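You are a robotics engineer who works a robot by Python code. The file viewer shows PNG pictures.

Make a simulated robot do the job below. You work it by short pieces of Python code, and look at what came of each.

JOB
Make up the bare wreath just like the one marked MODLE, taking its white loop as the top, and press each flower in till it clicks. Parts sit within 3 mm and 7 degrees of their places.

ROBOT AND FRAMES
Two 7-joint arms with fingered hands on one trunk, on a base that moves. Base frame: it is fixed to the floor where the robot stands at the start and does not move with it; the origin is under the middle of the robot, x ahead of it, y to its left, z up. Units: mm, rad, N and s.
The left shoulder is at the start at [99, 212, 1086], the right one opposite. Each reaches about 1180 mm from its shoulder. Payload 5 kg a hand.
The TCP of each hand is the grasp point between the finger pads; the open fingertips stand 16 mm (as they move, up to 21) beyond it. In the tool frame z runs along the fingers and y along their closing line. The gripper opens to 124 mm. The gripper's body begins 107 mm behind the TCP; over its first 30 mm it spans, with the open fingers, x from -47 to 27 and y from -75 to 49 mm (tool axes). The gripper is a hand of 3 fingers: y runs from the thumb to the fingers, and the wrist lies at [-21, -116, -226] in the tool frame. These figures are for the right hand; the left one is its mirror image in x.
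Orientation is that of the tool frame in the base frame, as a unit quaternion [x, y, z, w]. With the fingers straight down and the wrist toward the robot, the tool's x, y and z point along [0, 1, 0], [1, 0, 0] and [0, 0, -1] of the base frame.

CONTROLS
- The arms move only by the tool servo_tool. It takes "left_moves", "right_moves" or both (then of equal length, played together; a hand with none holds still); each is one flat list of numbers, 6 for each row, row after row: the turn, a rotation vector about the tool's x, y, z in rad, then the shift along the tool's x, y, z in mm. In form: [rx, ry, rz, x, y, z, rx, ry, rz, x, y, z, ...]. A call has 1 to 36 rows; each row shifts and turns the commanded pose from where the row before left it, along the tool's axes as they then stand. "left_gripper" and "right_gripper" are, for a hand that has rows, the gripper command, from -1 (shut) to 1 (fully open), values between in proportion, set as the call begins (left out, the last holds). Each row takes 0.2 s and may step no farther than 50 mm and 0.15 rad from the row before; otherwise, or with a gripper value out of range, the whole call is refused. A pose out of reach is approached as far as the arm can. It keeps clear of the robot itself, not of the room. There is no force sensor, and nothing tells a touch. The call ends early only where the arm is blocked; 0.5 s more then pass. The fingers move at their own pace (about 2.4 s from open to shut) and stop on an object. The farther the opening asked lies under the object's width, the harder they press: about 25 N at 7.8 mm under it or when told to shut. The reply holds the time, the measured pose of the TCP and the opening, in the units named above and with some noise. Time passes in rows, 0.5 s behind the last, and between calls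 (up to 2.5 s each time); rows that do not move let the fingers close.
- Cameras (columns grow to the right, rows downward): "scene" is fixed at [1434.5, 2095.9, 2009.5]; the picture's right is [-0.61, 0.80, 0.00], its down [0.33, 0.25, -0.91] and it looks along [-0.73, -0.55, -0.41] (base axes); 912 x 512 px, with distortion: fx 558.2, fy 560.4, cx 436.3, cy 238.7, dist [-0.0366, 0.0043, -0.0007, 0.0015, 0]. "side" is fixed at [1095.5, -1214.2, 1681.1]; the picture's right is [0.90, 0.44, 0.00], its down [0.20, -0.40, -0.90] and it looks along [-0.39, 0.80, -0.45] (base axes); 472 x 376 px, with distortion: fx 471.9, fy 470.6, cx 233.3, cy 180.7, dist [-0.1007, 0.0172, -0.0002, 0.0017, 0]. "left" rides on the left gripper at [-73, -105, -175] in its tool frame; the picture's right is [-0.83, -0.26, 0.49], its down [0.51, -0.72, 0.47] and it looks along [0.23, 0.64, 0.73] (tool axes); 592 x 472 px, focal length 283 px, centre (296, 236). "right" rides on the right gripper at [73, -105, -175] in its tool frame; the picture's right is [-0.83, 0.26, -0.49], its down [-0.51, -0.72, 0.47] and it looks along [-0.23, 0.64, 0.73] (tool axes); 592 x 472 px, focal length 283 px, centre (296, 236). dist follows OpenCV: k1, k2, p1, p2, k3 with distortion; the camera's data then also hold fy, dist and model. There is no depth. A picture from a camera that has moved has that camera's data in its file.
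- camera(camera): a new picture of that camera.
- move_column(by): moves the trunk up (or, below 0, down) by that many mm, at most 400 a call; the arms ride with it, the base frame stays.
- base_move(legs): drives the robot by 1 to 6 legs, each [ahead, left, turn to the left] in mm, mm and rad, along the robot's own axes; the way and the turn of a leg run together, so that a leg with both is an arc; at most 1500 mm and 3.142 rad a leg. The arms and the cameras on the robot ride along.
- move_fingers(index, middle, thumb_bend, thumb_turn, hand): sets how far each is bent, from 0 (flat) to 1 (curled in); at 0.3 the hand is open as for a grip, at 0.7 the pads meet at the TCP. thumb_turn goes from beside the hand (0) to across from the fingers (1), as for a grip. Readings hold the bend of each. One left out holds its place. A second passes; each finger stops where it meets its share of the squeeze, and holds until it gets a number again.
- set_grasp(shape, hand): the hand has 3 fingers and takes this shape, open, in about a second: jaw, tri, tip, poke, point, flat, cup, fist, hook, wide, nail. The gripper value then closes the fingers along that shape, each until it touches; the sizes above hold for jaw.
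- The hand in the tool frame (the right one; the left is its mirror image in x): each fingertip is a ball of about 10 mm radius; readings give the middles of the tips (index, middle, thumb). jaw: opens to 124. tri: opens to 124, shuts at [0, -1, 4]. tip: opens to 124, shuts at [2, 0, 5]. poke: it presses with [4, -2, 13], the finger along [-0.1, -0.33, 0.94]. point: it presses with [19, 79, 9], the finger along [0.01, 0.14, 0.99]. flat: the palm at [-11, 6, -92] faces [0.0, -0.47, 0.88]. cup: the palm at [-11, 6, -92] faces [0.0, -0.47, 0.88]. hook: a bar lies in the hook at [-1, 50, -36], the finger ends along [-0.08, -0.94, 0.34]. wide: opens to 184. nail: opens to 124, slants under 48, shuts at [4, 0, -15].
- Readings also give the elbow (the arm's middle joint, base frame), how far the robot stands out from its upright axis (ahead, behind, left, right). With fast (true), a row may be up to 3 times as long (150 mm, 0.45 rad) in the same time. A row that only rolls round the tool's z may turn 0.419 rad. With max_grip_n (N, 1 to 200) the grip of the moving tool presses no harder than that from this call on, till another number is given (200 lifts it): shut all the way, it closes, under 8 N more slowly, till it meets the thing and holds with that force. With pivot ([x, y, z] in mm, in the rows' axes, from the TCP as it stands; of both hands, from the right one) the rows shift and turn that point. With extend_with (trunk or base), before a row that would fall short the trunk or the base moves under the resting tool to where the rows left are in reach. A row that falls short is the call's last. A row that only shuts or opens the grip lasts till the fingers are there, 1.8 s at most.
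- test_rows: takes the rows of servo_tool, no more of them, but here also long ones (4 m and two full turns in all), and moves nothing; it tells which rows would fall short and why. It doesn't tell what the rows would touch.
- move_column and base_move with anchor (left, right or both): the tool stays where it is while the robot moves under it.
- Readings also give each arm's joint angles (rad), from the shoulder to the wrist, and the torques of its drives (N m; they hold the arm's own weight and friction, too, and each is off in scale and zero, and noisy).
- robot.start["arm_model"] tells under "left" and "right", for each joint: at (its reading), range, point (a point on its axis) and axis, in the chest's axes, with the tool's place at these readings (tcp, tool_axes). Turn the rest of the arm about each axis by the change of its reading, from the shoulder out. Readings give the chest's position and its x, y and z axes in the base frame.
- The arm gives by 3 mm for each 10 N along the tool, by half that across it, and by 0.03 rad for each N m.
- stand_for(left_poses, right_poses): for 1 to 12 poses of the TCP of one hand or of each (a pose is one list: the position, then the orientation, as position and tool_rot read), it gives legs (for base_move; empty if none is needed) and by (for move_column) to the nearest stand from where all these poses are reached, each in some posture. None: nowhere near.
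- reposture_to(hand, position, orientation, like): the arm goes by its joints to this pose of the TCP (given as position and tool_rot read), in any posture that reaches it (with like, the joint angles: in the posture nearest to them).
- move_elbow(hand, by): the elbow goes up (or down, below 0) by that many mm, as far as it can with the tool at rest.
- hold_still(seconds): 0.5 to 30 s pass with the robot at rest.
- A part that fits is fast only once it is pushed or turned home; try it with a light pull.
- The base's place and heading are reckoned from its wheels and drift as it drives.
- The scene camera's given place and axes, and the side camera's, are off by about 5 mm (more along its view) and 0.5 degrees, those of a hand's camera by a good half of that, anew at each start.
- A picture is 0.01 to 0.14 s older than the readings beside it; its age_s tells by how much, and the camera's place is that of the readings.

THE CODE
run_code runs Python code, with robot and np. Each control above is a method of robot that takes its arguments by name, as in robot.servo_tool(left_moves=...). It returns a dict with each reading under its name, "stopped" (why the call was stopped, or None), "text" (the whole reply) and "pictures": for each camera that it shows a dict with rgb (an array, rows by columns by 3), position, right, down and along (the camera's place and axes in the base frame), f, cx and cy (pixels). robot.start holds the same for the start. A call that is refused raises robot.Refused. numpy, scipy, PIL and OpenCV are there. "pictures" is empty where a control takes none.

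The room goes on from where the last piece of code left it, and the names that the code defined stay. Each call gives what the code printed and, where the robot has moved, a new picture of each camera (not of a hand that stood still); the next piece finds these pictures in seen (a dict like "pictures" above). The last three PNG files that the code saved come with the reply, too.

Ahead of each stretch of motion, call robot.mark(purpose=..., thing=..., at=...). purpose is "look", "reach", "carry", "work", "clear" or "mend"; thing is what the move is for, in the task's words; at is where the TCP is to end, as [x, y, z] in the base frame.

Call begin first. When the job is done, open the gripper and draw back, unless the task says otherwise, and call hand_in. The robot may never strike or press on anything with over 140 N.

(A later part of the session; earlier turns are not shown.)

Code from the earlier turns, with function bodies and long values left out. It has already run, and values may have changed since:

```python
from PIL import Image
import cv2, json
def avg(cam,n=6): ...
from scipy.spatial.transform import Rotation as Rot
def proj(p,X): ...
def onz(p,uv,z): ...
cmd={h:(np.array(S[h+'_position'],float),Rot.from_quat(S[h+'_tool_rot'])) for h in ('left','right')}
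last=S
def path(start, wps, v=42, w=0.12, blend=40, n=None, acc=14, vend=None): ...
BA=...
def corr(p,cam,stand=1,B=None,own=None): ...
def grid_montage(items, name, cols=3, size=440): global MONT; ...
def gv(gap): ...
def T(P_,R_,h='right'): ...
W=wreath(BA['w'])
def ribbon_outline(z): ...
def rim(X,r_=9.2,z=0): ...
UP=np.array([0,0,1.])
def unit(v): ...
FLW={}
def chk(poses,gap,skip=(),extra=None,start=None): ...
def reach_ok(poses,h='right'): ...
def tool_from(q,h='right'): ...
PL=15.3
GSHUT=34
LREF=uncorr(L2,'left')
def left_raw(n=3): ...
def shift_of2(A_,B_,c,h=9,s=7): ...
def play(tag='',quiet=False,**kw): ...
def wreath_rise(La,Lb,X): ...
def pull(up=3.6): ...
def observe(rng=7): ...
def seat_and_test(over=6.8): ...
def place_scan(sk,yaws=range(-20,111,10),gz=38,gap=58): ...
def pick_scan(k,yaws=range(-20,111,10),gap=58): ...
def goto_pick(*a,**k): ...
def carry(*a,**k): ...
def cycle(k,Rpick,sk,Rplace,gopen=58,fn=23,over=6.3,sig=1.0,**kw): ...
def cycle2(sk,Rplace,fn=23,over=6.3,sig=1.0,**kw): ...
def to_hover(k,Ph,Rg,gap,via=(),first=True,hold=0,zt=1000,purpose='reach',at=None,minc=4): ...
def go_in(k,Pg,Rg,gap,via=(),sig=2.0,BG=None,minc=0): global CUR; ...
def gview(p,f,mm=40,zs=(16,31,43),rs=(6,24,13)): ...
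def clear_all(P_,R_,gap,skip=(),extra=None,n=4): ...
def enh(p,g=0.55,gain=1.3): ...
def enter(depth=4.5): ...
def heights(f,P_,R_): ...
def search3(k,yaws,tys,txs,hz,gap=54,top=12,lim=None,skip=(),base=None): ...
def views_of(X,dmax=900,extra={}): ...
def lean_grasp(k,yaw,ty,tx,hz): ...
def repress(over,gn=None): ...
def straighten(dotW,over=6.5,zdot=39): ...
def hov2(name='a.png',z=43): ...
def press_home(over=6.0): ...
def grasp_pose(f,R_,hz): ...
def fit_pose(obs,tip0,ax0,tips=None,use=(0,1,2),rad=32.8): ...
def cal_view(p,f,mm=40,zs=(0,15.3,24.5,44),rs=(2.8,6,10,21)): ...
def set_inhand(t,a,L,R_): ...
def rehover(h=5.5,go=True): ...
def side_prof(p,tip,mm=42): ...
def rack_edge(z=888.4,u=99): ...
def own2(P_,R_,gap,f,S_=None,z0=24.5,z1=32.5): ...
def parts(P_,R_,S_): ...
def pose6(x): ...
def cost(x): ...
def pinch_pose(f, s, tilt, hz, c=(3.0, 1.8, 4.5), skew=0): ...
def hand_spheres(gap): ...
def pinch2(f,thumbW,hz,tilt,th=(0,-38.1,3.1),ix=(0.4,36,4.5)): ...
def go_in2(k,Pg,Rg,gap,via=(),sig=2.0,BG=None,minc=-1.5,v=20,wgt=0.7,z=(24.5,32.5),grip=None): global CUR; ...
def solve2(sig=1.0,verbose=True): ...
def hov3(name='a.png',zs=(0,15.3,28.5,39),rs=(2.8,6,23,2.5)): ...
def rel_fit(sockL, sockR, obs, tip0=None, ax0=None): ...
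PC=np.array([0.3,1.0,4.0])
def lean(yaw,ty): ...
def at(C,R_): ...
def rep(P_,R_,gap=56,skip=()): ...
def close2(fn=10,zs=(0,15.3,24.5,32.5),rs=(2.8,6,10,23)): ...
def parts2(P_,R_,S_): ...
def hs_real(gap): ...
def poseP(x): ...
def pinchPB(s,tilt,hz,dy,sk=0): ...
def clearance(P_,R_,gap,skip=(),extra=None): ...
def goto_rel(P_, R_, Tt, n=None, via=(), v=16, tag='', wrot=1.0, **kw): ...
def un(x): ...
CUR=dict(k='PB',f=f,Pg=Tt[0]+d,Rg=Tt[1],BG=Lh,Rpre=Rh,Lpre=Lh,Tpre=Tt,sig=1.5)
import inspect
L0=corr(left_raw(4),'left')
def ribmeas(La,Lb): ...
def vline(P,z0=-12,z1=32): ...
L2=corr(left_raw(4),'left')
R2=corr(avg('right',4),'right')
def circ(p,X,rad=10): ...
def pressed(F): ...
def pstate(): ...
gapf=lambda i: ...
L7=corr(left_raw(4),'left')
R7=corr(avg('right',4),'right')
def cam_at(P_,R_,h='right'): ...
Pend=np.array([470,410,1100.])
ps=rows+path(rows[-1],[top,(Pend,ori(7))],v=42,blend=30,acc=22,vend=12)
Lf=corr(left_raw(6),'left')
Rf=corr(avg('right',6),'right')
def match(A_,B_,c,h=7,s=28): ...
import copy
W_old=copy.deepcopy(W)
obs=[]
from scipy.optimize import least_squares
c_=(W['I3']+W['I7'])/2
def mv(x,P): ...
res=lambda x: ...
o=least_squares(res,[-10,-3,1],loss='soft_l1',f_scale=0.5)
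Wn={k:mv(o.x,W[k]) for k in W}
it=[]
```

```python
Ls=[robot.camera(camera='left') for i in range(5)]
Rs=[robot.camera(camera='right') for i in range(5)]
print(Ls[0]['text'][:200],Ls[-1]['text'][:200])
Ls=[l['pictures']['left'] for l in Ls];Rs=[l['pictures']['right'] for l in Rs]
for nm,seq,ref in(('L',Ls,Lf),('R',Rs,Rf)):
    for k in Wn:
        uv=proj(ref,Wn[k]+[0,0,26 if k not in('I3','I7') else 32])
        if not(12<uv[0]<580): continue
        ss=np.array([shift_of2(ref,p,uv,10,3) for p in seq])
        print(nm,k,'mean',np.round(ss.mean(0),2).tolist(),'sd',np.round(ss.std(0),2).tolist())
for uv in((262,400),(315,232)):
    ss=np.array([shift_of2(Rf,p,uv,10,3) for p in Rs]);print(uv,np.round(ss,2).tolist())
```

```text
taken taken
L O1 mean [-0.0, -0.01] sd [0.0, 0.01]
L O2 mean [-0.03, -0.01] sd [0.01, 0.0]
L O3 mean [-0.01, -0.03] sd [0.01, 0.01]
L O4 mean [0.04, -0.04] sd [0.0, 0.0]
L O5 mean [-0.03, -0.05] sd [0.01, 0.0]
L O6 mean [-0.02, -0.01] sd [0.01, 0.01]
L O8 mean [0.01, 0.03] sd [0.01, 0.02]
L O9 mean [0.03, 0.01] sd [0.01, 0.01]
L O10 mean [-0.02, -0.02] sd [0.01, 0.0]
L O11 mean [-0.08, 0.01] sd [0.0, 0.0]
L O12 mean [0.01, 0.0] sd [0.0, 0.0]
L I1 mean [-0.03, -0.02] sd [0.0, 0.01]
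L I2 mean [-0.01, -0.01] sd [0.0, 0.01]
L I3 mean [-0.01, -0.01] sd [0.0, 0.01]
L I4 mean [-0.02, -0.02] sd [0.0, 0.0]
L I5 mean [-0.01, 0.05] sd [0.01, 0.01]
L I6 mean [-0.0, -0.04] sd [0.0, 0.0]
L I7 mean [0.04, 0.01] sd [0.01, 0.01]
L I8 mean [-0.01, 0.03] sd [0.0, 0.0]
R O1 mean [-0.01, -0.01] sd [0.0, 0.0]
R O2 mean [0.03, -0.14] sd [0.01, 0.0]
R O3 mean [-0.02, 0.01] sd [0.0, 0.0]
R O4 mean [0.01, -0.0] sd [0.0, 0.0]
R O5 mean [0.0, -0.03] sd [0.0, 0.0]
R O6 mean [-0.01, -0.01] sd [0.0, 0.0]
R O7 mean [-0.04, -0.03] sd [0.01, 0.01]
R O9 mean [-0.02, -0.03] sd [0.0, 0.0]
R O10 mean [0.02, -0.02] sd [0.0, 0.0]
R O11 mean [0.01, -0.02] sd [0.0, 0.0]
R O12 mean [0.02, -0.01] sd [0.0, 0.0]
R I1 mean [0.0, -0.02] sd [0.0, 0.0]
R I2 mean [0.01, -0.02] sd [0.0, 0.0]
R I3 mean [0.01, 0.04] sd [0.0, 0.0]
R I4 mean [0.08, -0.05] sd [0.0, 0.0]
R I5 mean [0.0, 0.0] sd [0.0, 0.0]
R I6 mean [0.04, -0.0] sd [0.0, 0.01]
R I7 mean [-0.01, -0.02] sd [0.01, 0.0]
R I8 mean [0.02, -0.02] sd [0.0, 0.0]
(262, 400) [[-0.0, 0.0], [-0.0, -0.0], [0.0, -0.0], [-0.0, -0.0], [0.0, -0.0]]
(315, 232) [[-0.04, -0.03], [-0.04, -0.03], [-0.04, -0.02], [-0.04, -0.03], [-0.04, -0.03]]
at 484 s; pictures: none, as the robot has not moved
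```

```python
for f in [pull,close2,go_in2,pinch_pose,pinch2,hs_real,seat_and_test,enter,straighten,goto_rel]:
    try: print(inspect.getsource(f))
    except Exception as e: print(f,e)
print(CUR['Tp'][0]+CUR['Tp'][1].apply(PC)-W_old['O11'], CUR['Te'][0]+CUR['Te'][1].apply(PC)-W_old['O11'])
print(FLW.keys())
```

```text
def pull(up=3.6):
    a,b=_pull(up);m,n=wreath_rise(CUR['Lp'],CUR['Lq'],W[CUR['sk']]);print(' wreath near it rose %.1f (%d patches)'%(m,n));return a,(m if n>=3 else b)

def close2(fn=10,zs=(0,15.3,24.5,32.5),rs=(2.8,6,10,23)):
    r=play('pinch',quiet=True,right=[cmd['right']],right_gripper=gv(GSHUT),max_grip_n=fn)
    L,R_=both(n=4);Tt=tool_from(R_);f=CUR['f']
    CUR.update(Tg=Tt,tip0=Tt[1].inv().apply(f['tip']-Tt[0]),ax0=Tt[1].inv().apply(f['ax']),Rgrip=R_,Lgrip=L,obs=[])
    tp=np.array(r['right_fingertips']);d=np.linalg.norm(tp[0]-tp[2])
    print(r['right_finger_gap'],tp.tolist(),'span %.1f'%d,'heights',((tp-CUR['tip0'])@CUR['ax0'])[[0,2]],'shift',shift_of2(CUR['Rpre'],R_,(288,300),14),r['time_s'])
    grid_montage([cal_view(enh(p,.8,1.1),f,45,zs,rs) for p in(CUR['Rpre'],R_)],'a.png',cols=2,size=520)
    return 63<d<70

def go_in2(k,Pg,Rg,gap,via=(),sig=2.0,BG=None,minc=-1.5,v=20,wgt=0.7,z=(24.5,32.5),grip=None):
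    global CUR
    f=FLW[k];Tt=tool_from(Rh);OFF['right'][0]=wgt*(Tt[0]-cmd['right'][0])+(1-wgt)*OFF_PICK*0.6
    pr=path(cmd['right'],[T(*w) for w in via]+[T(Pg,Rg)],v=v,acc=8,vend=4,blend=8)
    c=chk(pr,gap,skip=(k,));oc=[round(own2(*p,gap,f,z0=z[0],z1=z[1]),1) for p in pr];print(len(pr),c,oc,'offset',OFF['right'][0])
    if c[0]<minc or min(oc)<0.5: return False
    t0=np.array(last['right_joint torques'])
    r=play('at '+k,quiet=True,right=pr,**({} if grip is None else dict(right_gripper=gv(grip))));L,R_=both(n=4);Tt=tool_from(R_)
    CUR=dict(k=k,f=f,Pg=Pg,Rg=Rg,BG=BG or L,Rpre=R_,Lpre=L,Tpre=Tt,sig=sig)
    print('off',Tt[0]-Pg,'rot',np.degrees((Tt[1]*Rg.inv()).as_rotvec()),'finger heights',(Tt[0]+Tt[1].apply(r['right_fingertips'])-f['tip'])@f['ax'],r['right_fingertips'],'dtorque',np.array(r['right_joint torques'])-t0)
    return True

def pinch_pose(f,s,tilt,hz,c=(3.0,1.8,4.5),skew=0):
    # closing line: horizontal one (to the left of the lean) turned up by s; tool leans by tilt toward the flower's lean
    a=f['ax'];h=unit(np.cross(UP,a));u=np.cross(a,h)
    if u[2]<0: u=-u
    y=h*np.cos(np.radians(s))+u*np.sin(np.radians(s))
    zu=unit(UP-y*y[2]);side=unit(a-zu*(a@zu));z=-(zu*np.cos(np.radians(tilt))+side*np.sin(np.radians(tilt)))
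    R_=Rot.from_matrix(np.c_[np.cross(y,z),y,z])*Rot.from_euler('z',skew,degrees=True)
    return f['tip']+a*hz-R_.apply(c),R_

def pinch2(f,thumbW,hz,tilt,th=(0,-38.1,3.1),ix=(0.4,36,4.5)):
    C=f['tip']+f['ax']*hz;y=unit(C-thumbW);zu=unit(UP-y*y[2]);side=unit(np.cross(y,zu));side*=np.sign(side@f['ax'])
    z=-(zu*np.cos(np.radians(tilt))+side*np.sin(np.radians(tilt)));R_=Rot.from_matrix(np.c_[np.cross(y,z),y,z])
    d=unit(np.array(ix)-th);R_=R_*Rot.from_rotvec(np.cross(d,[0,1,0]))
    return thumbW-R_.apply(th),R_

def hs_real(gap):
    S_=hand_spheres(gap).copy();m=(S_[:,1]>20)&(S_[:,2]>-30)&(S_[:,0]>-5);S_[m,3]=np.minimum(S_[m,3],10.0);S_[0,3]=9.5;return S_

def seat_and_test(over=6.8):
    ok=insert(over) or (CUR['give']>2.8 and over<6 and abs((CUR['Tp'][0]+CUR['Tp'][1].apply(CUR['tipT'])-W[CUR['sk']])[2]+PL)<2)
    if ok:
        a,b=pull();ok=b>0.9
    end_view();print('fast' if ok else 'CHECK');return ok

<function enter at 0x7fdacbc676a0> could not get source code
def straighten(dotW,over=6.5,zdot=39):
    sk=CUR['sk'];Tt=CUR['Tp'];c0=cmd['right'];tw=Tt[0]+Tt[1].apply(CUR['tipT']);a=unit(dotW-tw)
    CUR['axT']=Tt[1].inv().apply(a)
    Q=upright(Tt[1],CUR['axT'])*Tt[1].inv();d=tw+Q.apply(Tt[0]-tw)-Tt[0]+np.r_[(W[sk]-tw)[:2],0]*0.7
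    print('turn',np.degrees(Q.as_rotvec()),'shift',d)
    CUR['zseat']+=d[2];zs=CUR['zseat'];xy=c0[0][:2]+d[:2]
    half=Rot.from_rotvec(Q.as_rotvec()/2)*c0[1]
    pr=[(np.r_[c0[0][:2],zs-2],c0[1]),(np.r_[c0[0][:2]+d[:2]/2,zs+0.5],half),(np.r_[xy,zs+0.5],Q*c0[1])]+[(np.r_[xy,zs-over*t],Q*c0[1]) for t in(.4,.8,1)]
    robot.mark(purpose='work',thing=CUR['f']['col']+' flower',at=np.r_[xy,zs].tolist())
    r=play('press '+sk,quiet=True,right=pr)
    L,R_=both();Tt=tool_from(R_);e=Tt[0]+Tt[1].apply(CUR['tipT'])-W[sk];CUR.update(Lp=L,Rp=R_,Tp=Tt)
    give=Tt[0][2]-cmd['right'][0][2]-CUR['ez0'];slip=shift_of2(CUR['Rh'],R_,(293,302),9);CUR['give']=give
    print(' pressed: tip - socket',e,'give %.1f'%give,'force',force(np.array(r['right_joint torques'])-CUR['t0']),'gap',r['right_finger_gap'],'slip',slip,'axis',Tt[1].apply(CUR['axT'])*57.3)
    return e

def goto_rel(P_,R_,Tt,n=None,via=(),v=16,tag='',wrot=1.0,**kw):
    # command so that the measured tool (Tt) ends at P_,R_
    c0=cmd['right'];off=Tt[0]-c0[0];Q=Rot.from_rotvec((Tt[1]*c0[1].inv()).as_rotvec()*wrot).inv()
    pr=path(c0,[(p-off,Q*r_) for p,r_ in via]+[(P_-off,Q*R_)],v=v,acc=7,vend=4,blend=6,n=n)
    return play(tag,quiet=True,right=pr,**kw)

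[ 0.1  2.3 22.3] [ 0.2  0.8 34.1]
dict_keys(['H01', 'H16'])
at 484 s; pictures: none, as the robot has not moved
```

```python
for k in W: W[k]=Wn[k].copy()
BA['w'][:2]=(W['I3'][:2]+W['I7'][:2])/2;BA['w'][3]+=np.radians(o.x[2])
print(BA['w'],W['I1'],W['I5'])
# head centres from both cameras
print([ (k,np.round(onz(Rf,uv,W[k][2]+z)-W[k],1)) for k,uv,z in (('I5',(131.5,282.5),30),('I4',(215,281.5),28),('I6',(87.5,219.5),28),('I1',(204.5,179),30))])
Rq=lean(8.4,0)
for k in('I1','I5'):
    P_,_=at(W[k]+UP*21,Rq)
    print(k,P_,clear_all(P_,Rq,60,skip=(k,),n=4),clear_all(P_,Rq,70,skip=(k,),n=2))
P1,_=at(W['I1']+UP*21,Rq);P5,_=at(W['I5']+UP*21,Rq)
ps=path(cmd['right'],[T(P1+UP*62,Rq),T(P1,Rq)],v=42,blend=22,acc=14,vend=7)
print(len(ps),chk(ps,lambda i:max(60,117-10*i),skip=('I1',)),reach_ok(ps))
for i,(p,r) in enumerate(ps): print(np.round(p,1), clearance(p,r,max(60,117-10*i)))
```

```text
[567.  549.3 892.8   0.1 159.6  94.8  91.8] [660.8 563.3 892.8] [473.2 535.4 892.8]
[('I5', array([-0.1,  0.3, 30. ])), ('I4', array([-0.9, -0.4, 28. ])), ('I6', array([-1.4, -1.4, 28. ])), ('I1', array([ 1.2,  3.3, 30. ]))]
I1 [659.8 562.8 917.8] [(8.3, 'O12'), (11.2, 'O1'), (24.7, 'ribbon'), (25.1, 'sockets')] [(7.4, 'O12'), (10.3, 'O1')]
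I5 [472.3 535.  917.8] [(9.2, 'O6'), (9.7, 'O7'), (22.2, 'ribbon'), (25.1, 'sockets')] [(7.7, 'O6'), (8.2, 'O7')]
12 (8.4, 'O12', 11) True
[ 479.1  417.4 1094.2] (156.55181917149648, 'ribbon')
[ 497.3  432.1 1082.7] (142.35939970399755, 'ribbon')
[ 524.7  454.2 1065.4] (124.48344057540655, 'ribbon')
[ 552.   476.3 1048.1] (108.02794553878525, 'ribbon')
[ 579.3  498.4 1030.9] (93.39059869373558, 'I4')
[ 606.7  520.5 1013.6] (71.82601511521294, 'ribbon')
[634.  542.6 996.3] (55.77078733149578, 'ribbon')
[654.  558.7 979.6] (43.34055300878167, 'I1')
[659.2 562.9 957.6] (23.749610240159868, 'I1')
[659.2 562.9 938. ] (7.966891265079749, 'I1')
[659.2 562.9 924.9] (4.423068650253697, 'I1')
[659.2 562.9 918.3] (4.423068650249775, 'I1')
at 486 s; pictures: scene, side
```

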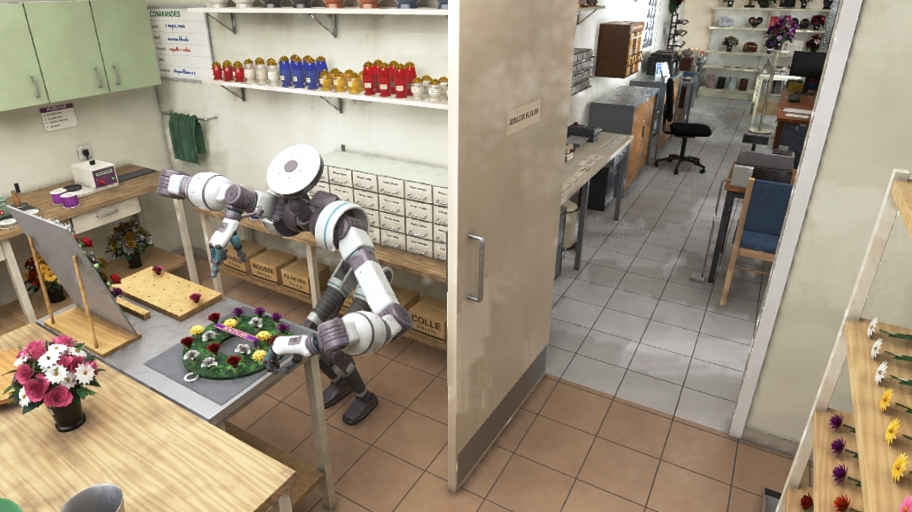

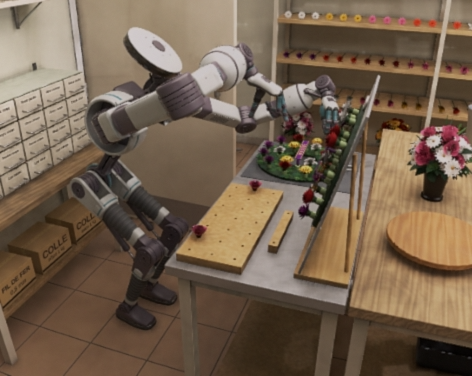

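```python
P1=P1+np.array([0.5,0.8,0])
ps=path(cmd['right'],[T(P1+UP*62,Rq),T(P1,Rq)],v=42,blend=22,acc=14,vend=7)
robot.mark(purpose='mend',thing='red flower',at=P1.tolist())
play('to I1',right=ps,right_gripper=gv(64))
def snap(n=3): return corr(left_raw(n),'left'),corr(avg('right',n),'right')
def ring(P,z,r): 
    a=np.linspace(0,2*np.pi,24);return P+np.c_[r*np.cos(a),r*np.sin(a),np.full(24,z)]
def fview(k,pics,name='a.png',hs=(40,70)):
    it=[]
    for j,h in enumerate(hs):
        for pp in pics:
            p=pp[j];it.append((p,tuple(proj(pics[0][j],W[k]+[0,0,15])),h,proj(p,vline(W[k]))))
    grid_montage(it,name,cols=len(pics),size=1500//max(len(pics),2) if len(pics)>2 else 600)
A0=snap()
Tt=tool_from(A0[1]);print('pinch - socket',np.round(Tt[0]+Tt[1].apply(PC)-W['I1'],1),last['right_fingertips'])
grid_montage([(p,tuple(proj(p,W['I1']+[0,0,15])),h,proj(p,vline(W['I1'])),proj(p,ring(W['I1'],22,23))) for p,h in zip(A0,(45,75))],'a.png',cols=2,size=720)
```

```text
right at [661.5 562.6 917. ] err [ 1.8 -1.1 -1.3] rot err(base,deg) [0.42, -0.21, -0.05] gap 63.9 t 490.1 stopped None
pinch - socket [ 1.2  1.1 19.7] [[-0.4, 41.5, 5.4], [-12.8, -3.9, -56.5], [0.4, -43.7, 4.5]]
at 490 s; pictures: scene, right, side, a.png
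```

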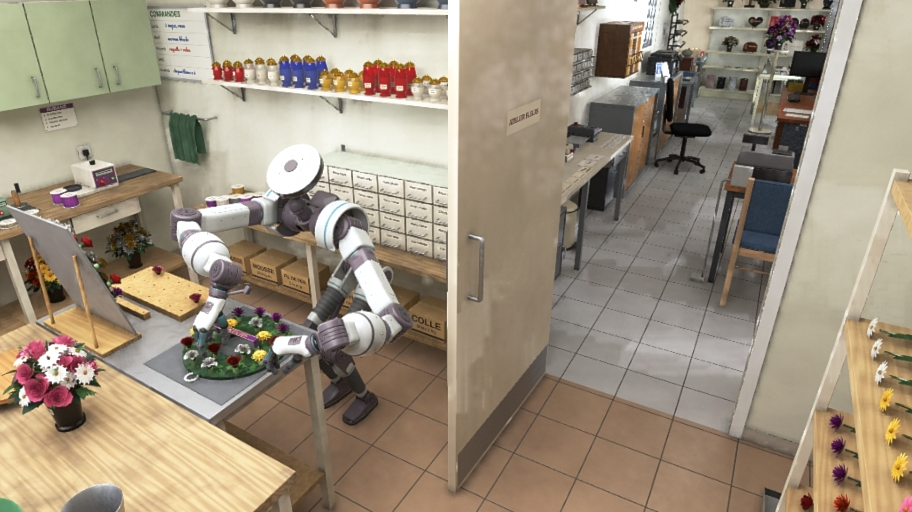

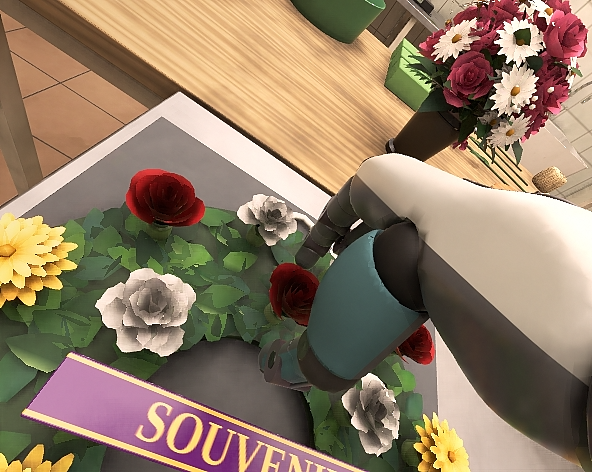

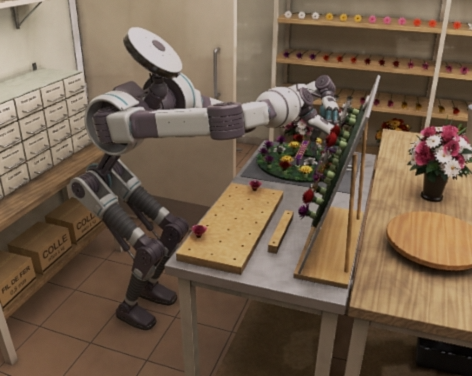

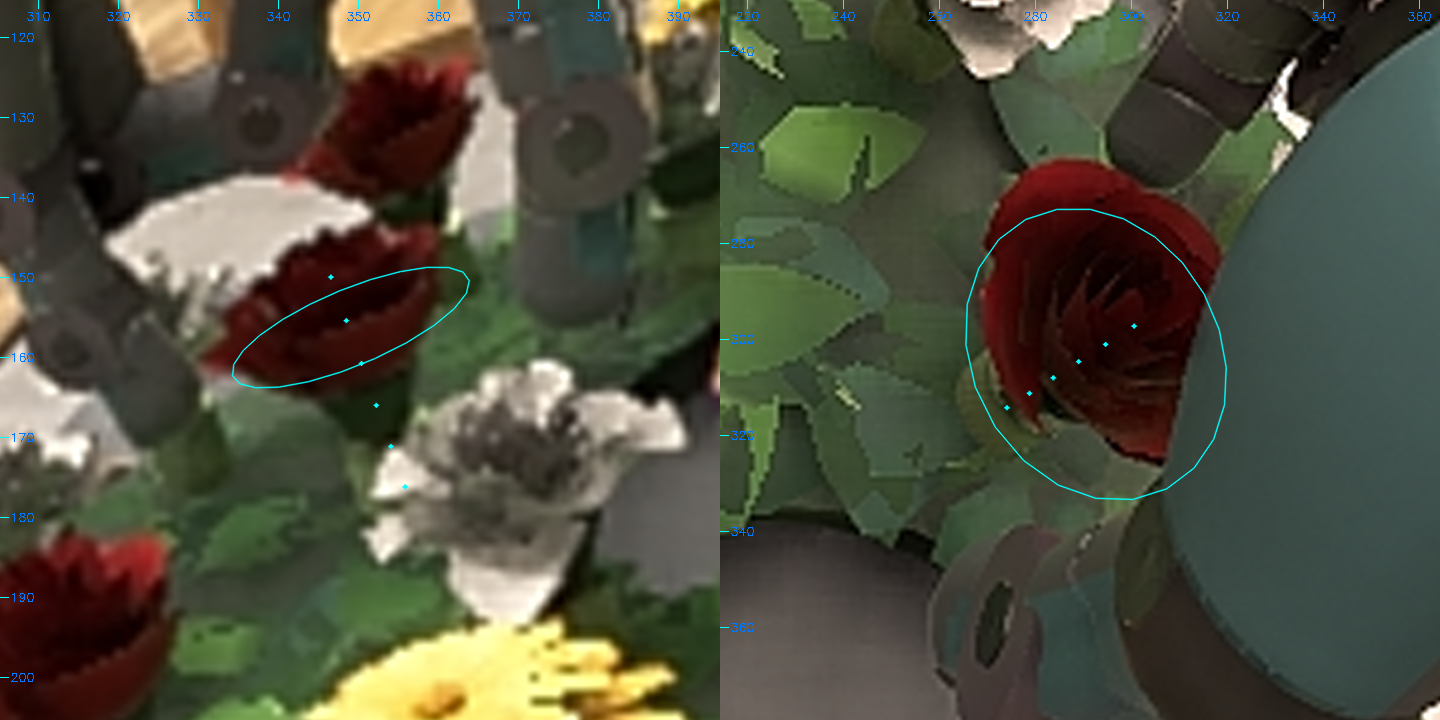

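```python
def rises(La,Lb,keys):
    out=[]
    for k in keys:
        P=W[k]+[0,0,26 if k not in('I3','I7') else 32];uv=proj(La,P);dn=proj(La,P+UP)-uv;s,q=match(La,Lb,uv,9,10)
        out.append('%s %.1f(side %.1f,q %.2f)'%(k,s@dn/(dn@dn),(s[0]*-dn[1]+s[1]*dn[0])/(dn@dn),q))
    print(' rise:',', '.join(out))
c0=cmd['right']
play('pinch',right=[c0],right_gripper=gv(GSHUT),max_grip_n=12)
print(last['right_fingertips'])
A1=snap();KS=('I1','O12','O11','O2','I8','O10','I7','O9','I6','I5','O8')
rises(A0[0],A1[0],KS)
play('pull',right=[(c0[0]+UP*3,c0[1]),(c0[0]+UP*6,c0[1])])
A2=snap();rises(A1[0],A2[0],KS);print(wreath_rise(A1[0],A2[0],W['I1']))
fview('I1',[A0,A1,A2])
```

```text
right at [661.2 562.7 916.7] err [ 1.5 -1.  -1.6] rot err(base,deg) [0.42, -0.21, -0.05] gap 44.0 t 491.5 stopped None
[[1.0, 29.3, 4.8], [-13.5, -5.2, -64.4], [-0.4, -33.0, 3.0]]
 rise: I1 1.3(side 0.6,q 0.97), O12 -0.1(side -0.2,q 0.96), O11 0.1(side -0.2,q 0.96), O2 -0.2(side -0.1,q 0.88), I8 -0.1(side -0.1,q 0.94), O10 0.0(side -0.1,q 0.99), I7 -0.1(side -0.0,q 0.98), O9 -0.1(side -0.0,q 0.90), I6 -0.1(side -0.0,q 0.98), I5 -0.2(side -0.1,q 0.97), O8 -0.1(side -0.0,q 0.91)
right at [660.5 563.4 922.6] err [ 0.8 -0.3 -1.7] rot err(base,deg) [0.42, -0.21, -0.05] gap 43.6 t 492.3 stopped None
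 rise: I1 6.8(side -0.2,q 0.93), O12 -0.1(side 0.1,q 0.97), O11 -0.0(side 0.1,q 0.97), O2 0.4(side -0.2,q 0.60), I8 -0.1(side -0.1,q 0.98), O10 0.1(side -0.1,q 0.99), I7 -0.0(side 0.0,q 1.00), O9 -0.1(side -0.1,q 0.92), I6 -0.0(side 0.0,q 0.99), I5 -0.1(side -0.0,q 0.98), O8 -0.1(side -0.0,q 0.97)
(np.float64(-0.16697993980612302), 2)
at 492 s; pictures: scene, right, side, a.png
```

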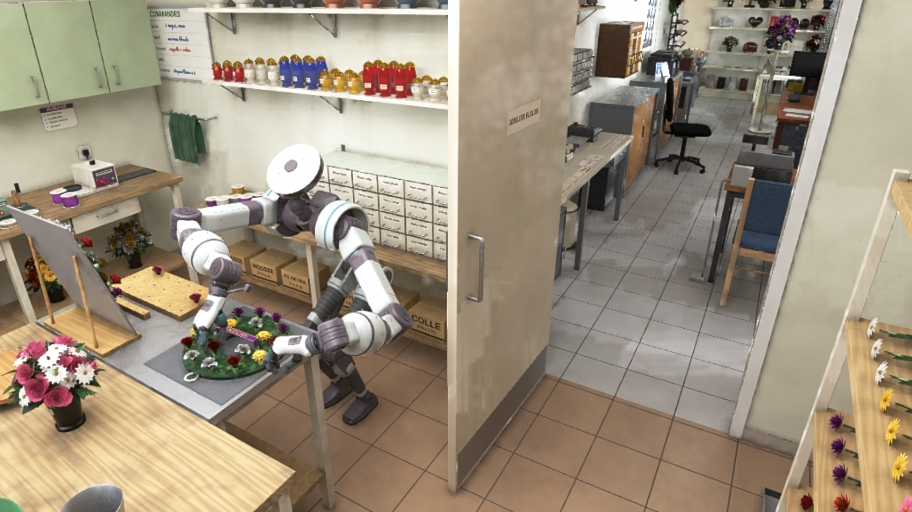

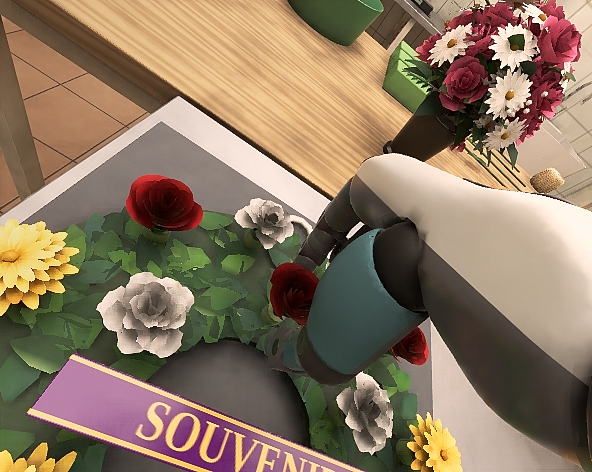

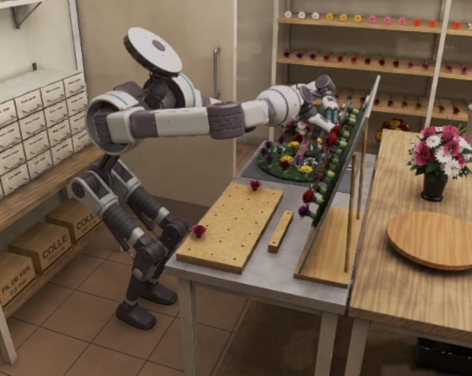

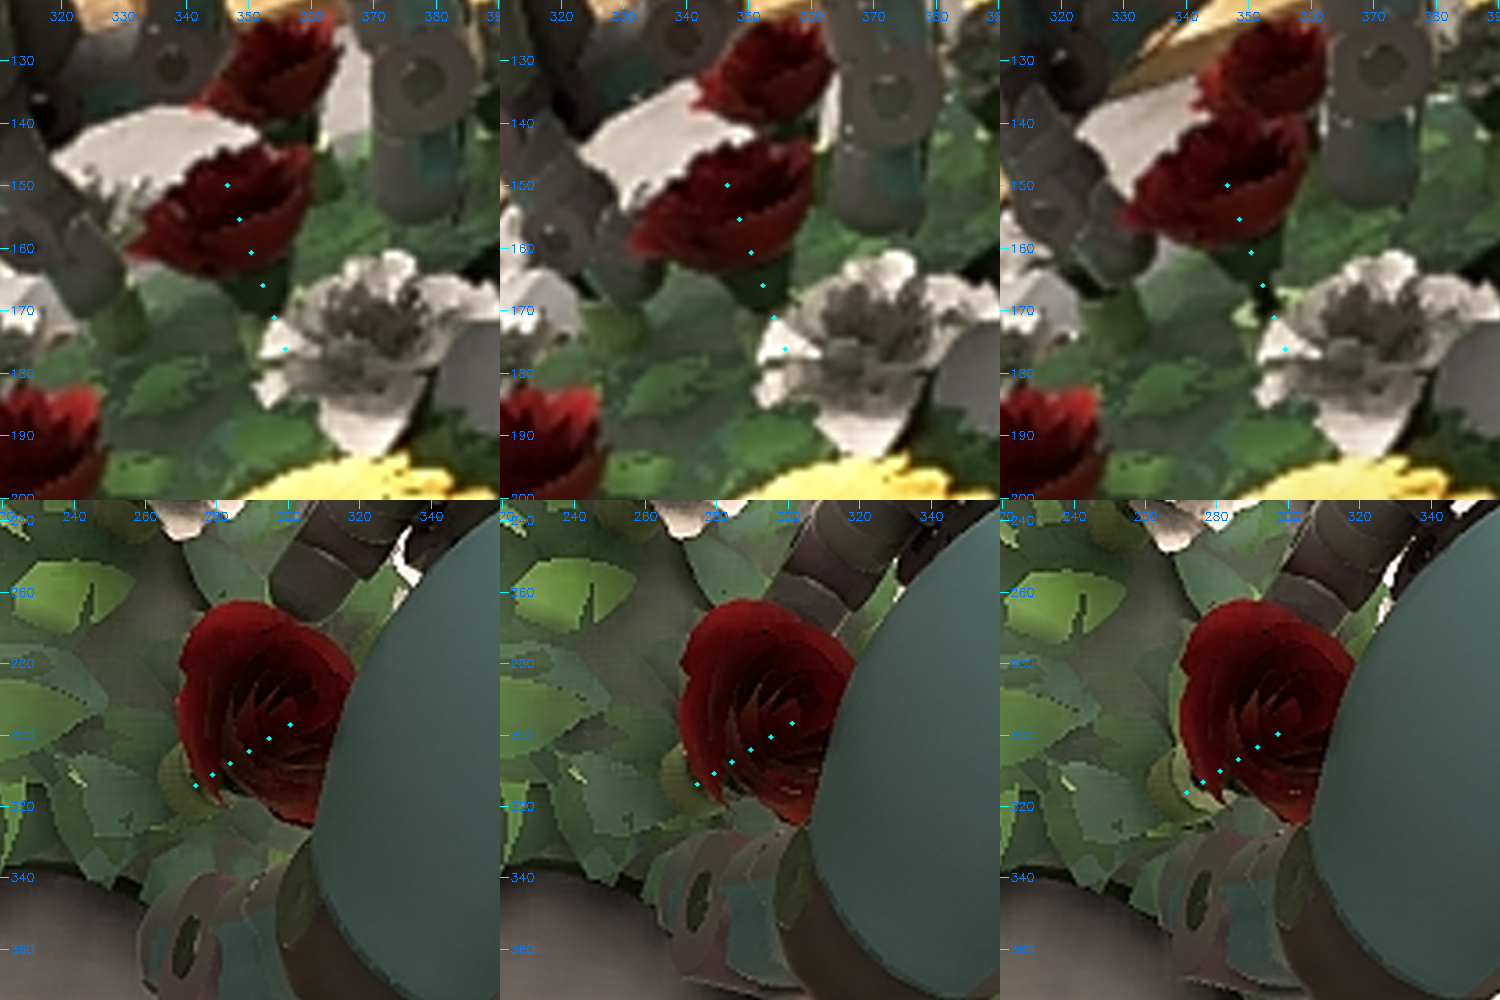

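```python
A2=snap(8)
it=[(enh(L2,.7,1.2),tuple(proj(L2,W_old['I1']+[0,0,14])),22,proj(L2,vline(W_old['I1'],-8.8,35.2))),(enh(A2[0],.7,1.2),tuple(proj(A2[0],W['I1']+[0,0,14])),22,proj(A2[0],vline(W['I1'],-8.8,35.2))),
    (enh(A0[1],.6,1.3),tuple(proj(A0[1],W['I1']+[0,0,18])),40,proj(A0[1],vline(W['I1'],-8.8,35.2)),proj(A0[1],rim(W['I1']))),(enh(A2[1],.6,1.3),tuple(proj(A2[1],W['I1']+[0,0,18])),40,proj(A2[1],vline(W['I1'],-8.8,35.2)),proj(A2[1],rim(W['I1'])))]
grid_montage(it,'a.png',cols=2,size=700)
print(PL)
```

```text
15.3
at 492 s; pictures: a.png
```

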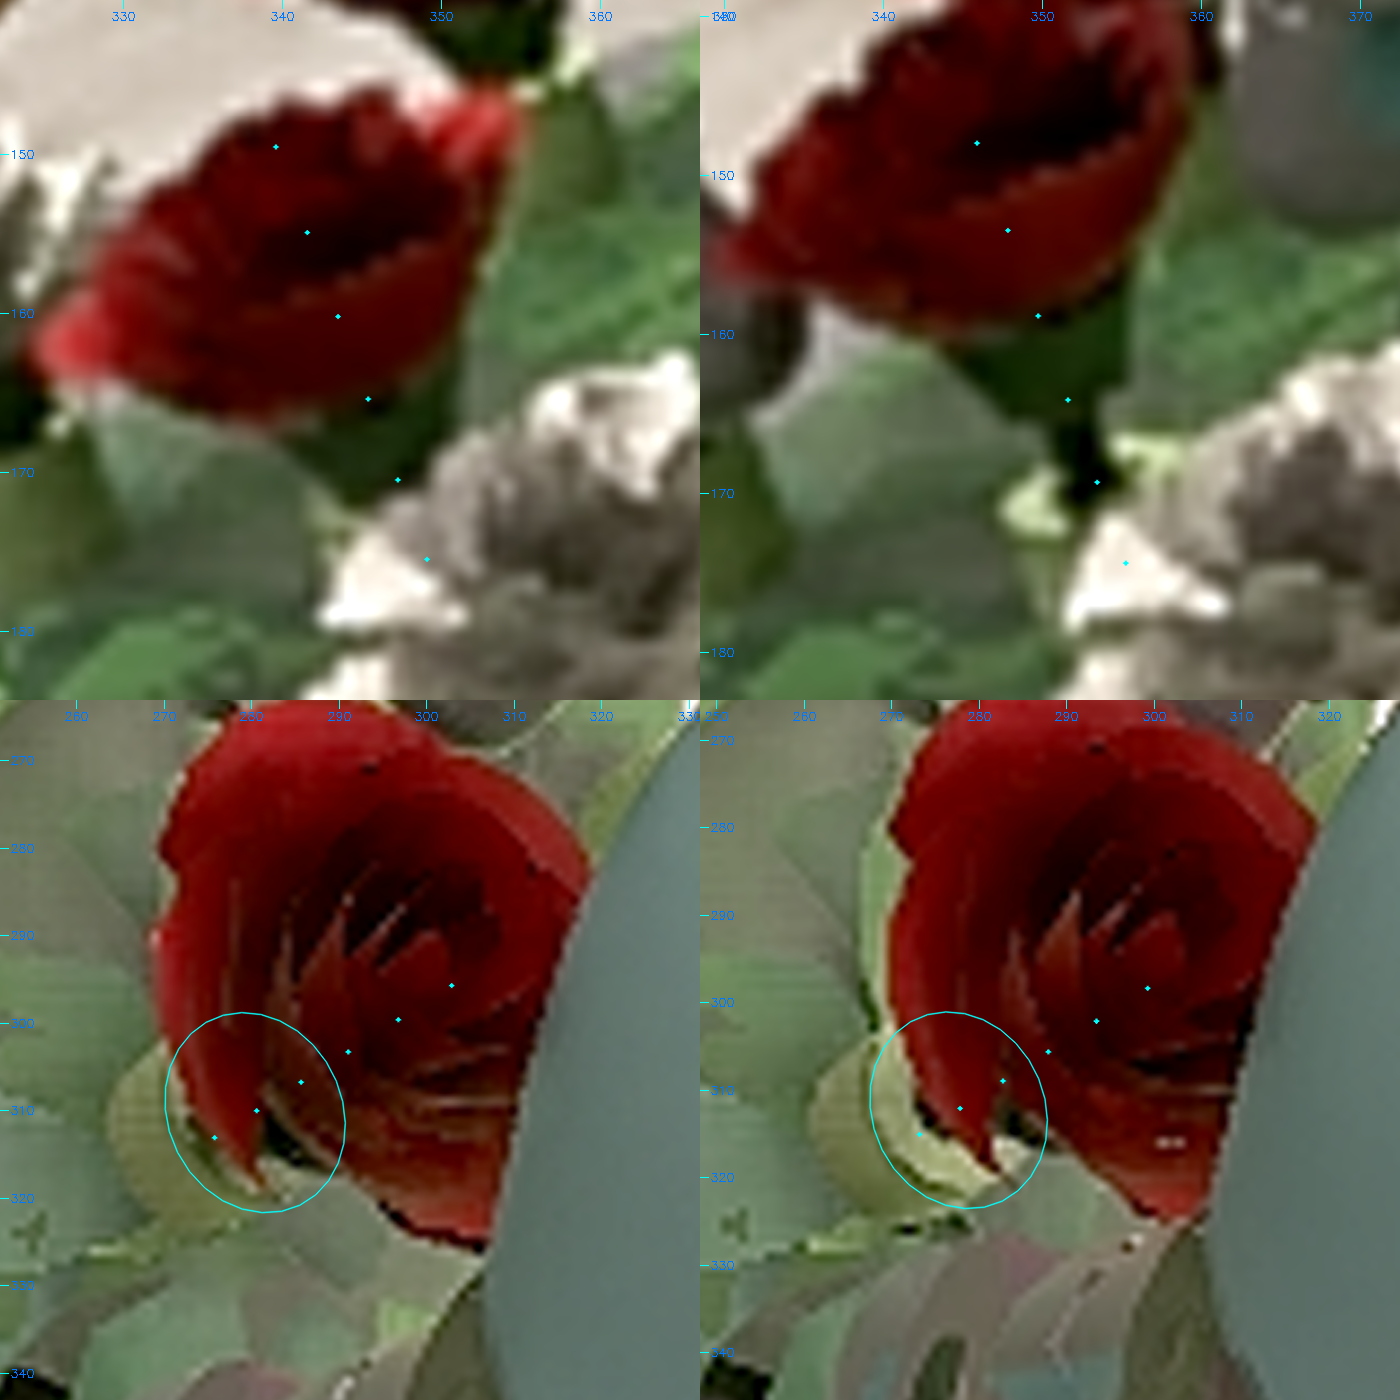

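```python
from scipy.ndimage import map_coordinates,gaussian_filter
def redness(p):
    a=p['rgb'].astype(float);return np.clip(((a[...,0]-a[...,1])/(a[...,0]+a[...,1]+6)-0.1)/0.45,0,1)
def lean_fit(La,Pa,Lb,Pb,zc=22,feat=redness,rad=24,excl=None):
    # render flower of La as a card facing the camera through its axis; fit side shift, rise and tilt in Lb
    def card(L_,P):
        d=P-L_['position'];d[2]=0;d=unit(d);return np.cross(d,UP)
    sa,sb=card(La,Pa),card(Lb,Pb)
    g=np.array([(s,z) for s in np.arange(-27,27.1,.7) for z in np.arange(4,43,.7)])
    ua=proj(La,Pa+np.outer(g[:,0],sa)+np.outer(g[:,1],UP));fa=map_coordinates(gaussian_filter(feat(La),.5),ua.T[::-1],order=1);Fb=gaussian_filter(feat(Lb),.5)
    m=np.ones(len(g),bool) if excl is None else ~excl(g)
    def r(x):
        c,s=np.cos(np.radians(x[2])),np.sin(np.radians(x[2]));S_=x[0]+g[:,0]*c+g[:,1]*s;Z_=x[1]-g[:,0]*s+g[:,1]*c
        ub_=proj(Lb,Pb+np.outer(S_,sb)+np.outer(Z_,UP));return (map_coordinates(Fb,ub_.T[::-1],order=1)-fa)[m]
    best=min((least_squares(r,[0,z0,0],loss='soft_l1',f_scale=.2,diff_step=None,x_scale=[1,1,2]) for z0 in(0,4,8)),key=lambda o:o.cost)
    print('side dir',np.round(sb,2),'shift at rim level %.1f, rise %.1f, tilt %.1f deg, cost %.1f'%(*best.x,best.cost));return best.x,sb
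ex=lambda g:(g[:,0]>4)&(g[:,1]>33)
for p in (Lf,A0[0],A1[0],A2[0]): lean_fit(L2,W_old['I1'],p,W['I1'],excl=ex)
lean_fit(L2,W_old['O11'],Lf,W['O11']);lean_fit(L2,W_old['O2'],Lf,W['O2']);lean_fit(L2,W_old['O4'],Lf,W['O4'])
R_=A2[1]
it=[(enh(R_,.6,1.3),tuple(proj(R_,W['O11']+[0,0,18])),48,proj(R_,vline(W['O11'],0,35)),proj(R_,rim(W['O11']))),(enh(R_,.6,1.3),tuple(proj(R_,W['I1']+[0,0,25])),38,proj(R_,vline(W['I1'],7.5,42.5)),proj(R_,ring(W['I1'],7.5+27,21)))]
grid_montage(it,'a.png',cols=2,size=700)
```

```text
side dir [-0.9 -0.5  0. ] shift at rim level 0.6, rise 1.4, tilt -1.4 deg, cost 7.5
side dir [-0.9 -0.5  0. ] shift at rim level 0.9, rise 1.4, tilt -1.8 deg, cost 9.5
side dir [-0.9 -0.5  0. ] shift at rim level 0.7, rise 2.4, tilt 0.1 deg, cost 10.9
side dir [-0.9 -0.5  0. ] shift at rim level 1.1, rise 8.9, tilt -0.3 deg, cost 12.6
side dir [-0.8 -0.6  0. ] shift at rim level 0.4, rise 0.3, tilt -1.4 deg, cost 5.4
side dir [-0.9 -0.5  0. ] shift at rim level -0.6, rise 0.2, tilt 1.4 deg, cost 13.3
side dir [-1.  -0.2  0. ] shift at rim level -0.7, rise 0.0, tilt 1.0 deg, cost 6.4
at 492 s; pictures: a.png
```

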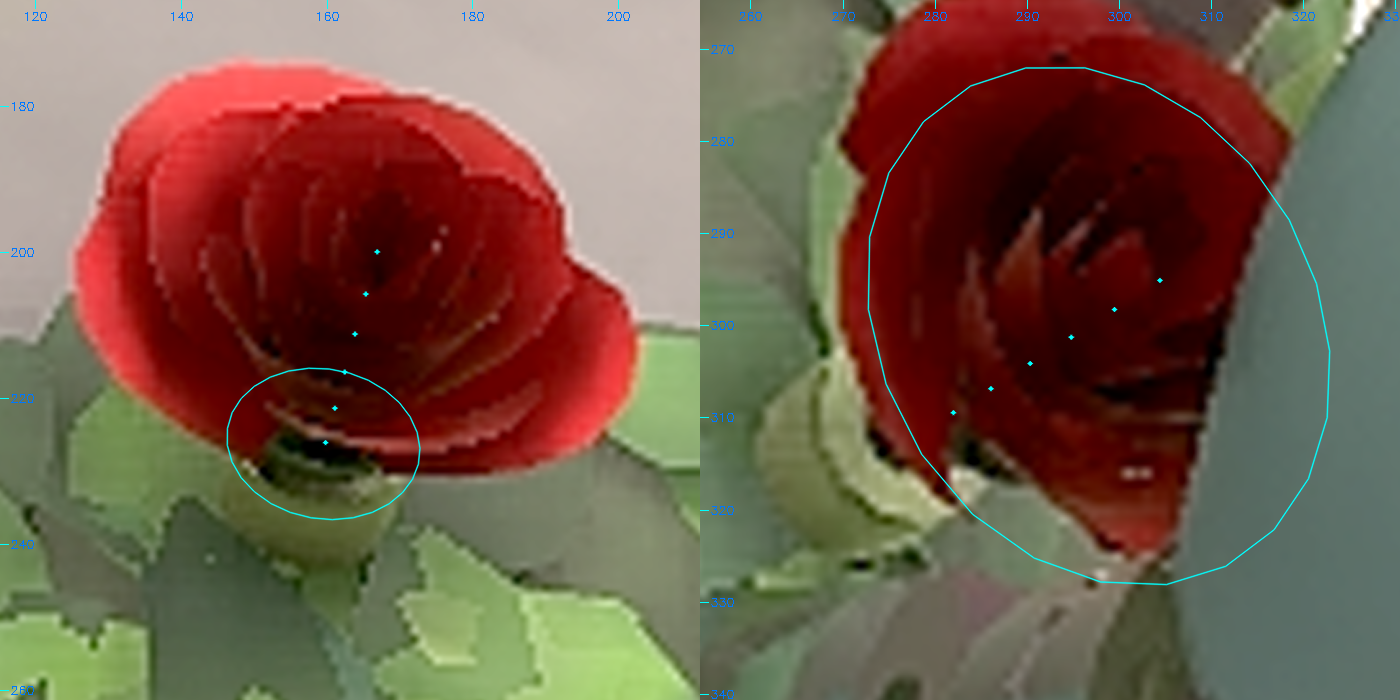

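```python
def topview(p,P,z,half=34,size=500,off=(0,0)):
    t=np.linspace(half,-half,size);X,Y=np.meshgrid(t,t,indexing='ij')
    uv=proj(p,np.c_[P[0]+X.ravel(),P[1]+Y.ravel(),np.full(X.size,P[2]+z)])+np.array(off)
    im=cv2.remap(enh(p,.6,1.3)['rgb'],uv[:,0].reshape(size,size).astype(np.float32),uv[:,1].reshape(size,size).astype(np.float32),cv2.INTER_CUBIC)
    c=size//2;s=size/2/half
    for r in(9.2,20,25): cv2.circle(im,(c,c),int(r*s),(0,255,255),1,cv2.LINE_AA)
    cv2.drawMarker(im,(c,c),(0,255,255),0,16,1);return im
rowsI=[]
for z0,dz in((29,1),(0,0)):
    rowsI.append(np.hstack([topview(R2,W_old['I1'],z0,size=390),topview(R7,W_old['I1'],z0,size=390),topview(Rf,W['I1'],z0+1.4*dz,size=390),topview(A2[1],W['I1'],z0+8.9*dz,size=390)]))
Image.fromarray(np.vstack(rowsI)).save('a.png')
for p in(R2,R7,Rf,A2[1]): print(np.round(p['position']-W['I1']))
```

```text
[-132. -168.  219.]
[-194.   45.  208.]
[-300.  -97.  378.]
[-110.   56.  205.]
at 492 s; pictures: a.png
```

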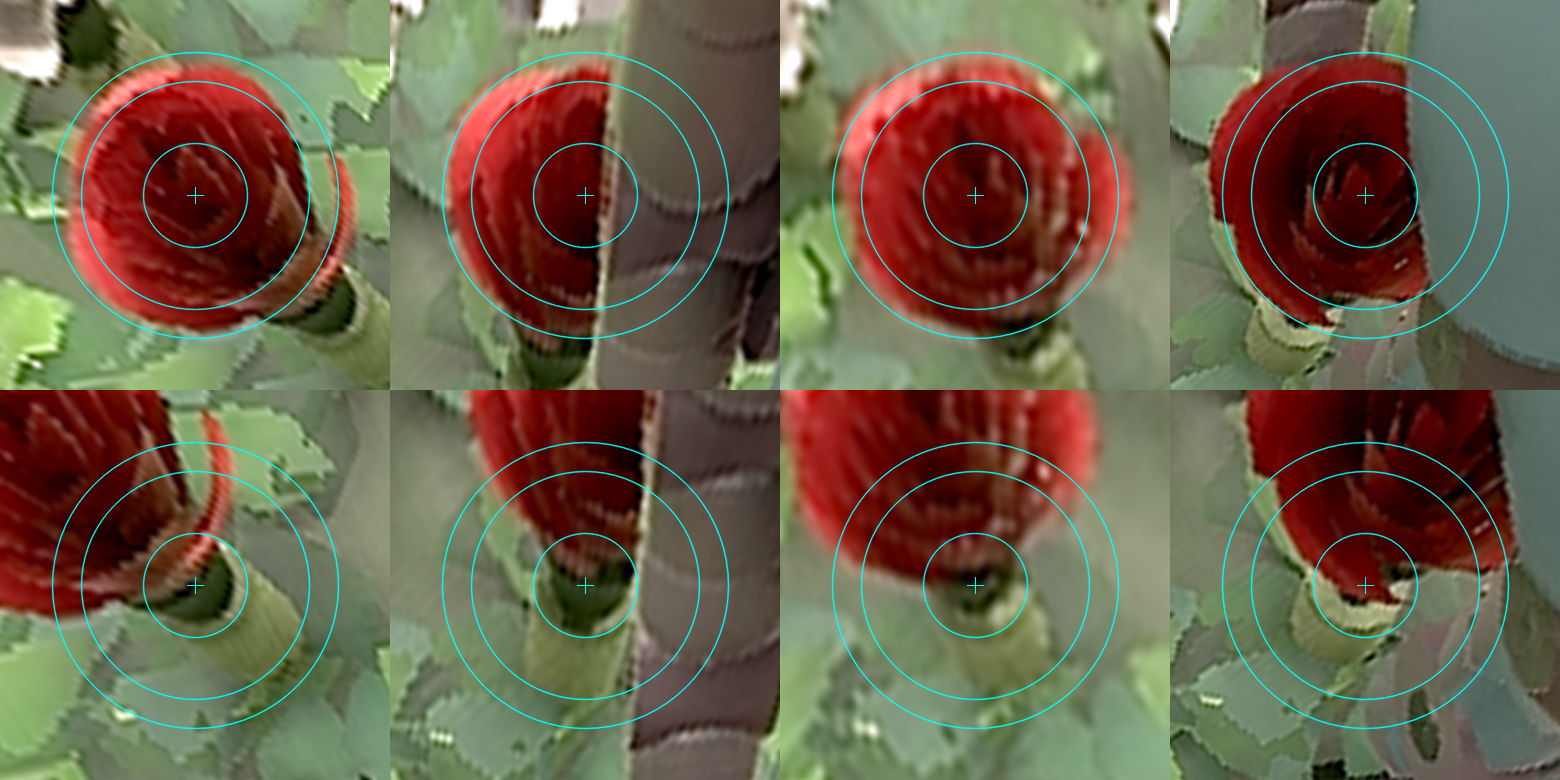

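```python
zs=c0[0][2]-2.4
def rowz(z,xy=None): return (np.r_[c0[0][:2] if xy is None else xy,z],c0[1])
robot.mark(purpose='mend',thing='red flower',at=np.r_[c0[0][:2],zs].tolist())
play('press I1',right=[rowz(z) for z in (zs+4,zs,zs-3.4,zs-5.8,zs-7)],max_grip_n=20)
print(last['right_fingertips'])
A3=snap(5)
lean_fit(L2,W_old['I1'],A3[0],W['I1'],excl=ex)
rises(A0[0],A3[0],KS);print('slip',shift_of2(A2[1],A3[1],(293,296),12))
Image.fromarray(np.vstack([np.hstack([topview(A0[1],W['I1'],z0+1.4*dz,size=500),topview(A2[1],W['I1'],z0+8.9*dz,size=500),topview(A3[1],W['I1'],z0,size=500)]) for z0,dz in((29,1),(0,0))])).save('a.png')
```

```text
right at [662.2 563.4 907.8] err [ 2.5 -0.3 -1.1] rot err(base,deg) [0.34, -0.14, -0.21] gap 40.0 t 493.7 stopped None
[[0.5, 28.5, 5.2], [-12.4, -1.8, -70.7], [-0.2, -29.4, 3.3]]
side dir [-0.9 -0.5  0. ] shift at rim level 0.3, rise -0.0, tilt -0.9 deg, cost 14.4
 rise: I1 -1.4(side -0.5,q 0.97), O12 -0.2(side -0.4,q 0.94), O11 -0.0(side -0.3,q 0.89), O2 -0.8(side -0.3,q 0.78), I8 -0.4(side -0.4,q 0.91), O10 -0.1(side -0.2,q 0.94), I7 -0.1(side -0.3,q 0.95), O9 -0.0(side -0.5,q 0.85), I6 -0.3(side -0.1,q 0.95), I5 -0.3(side -0.3,q 0.92), O8 -0.5(side -0.6,q 0.89)
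slip [ 4.1 -3.7]
at 494 s; pictures: scene, right, side, a.png
```

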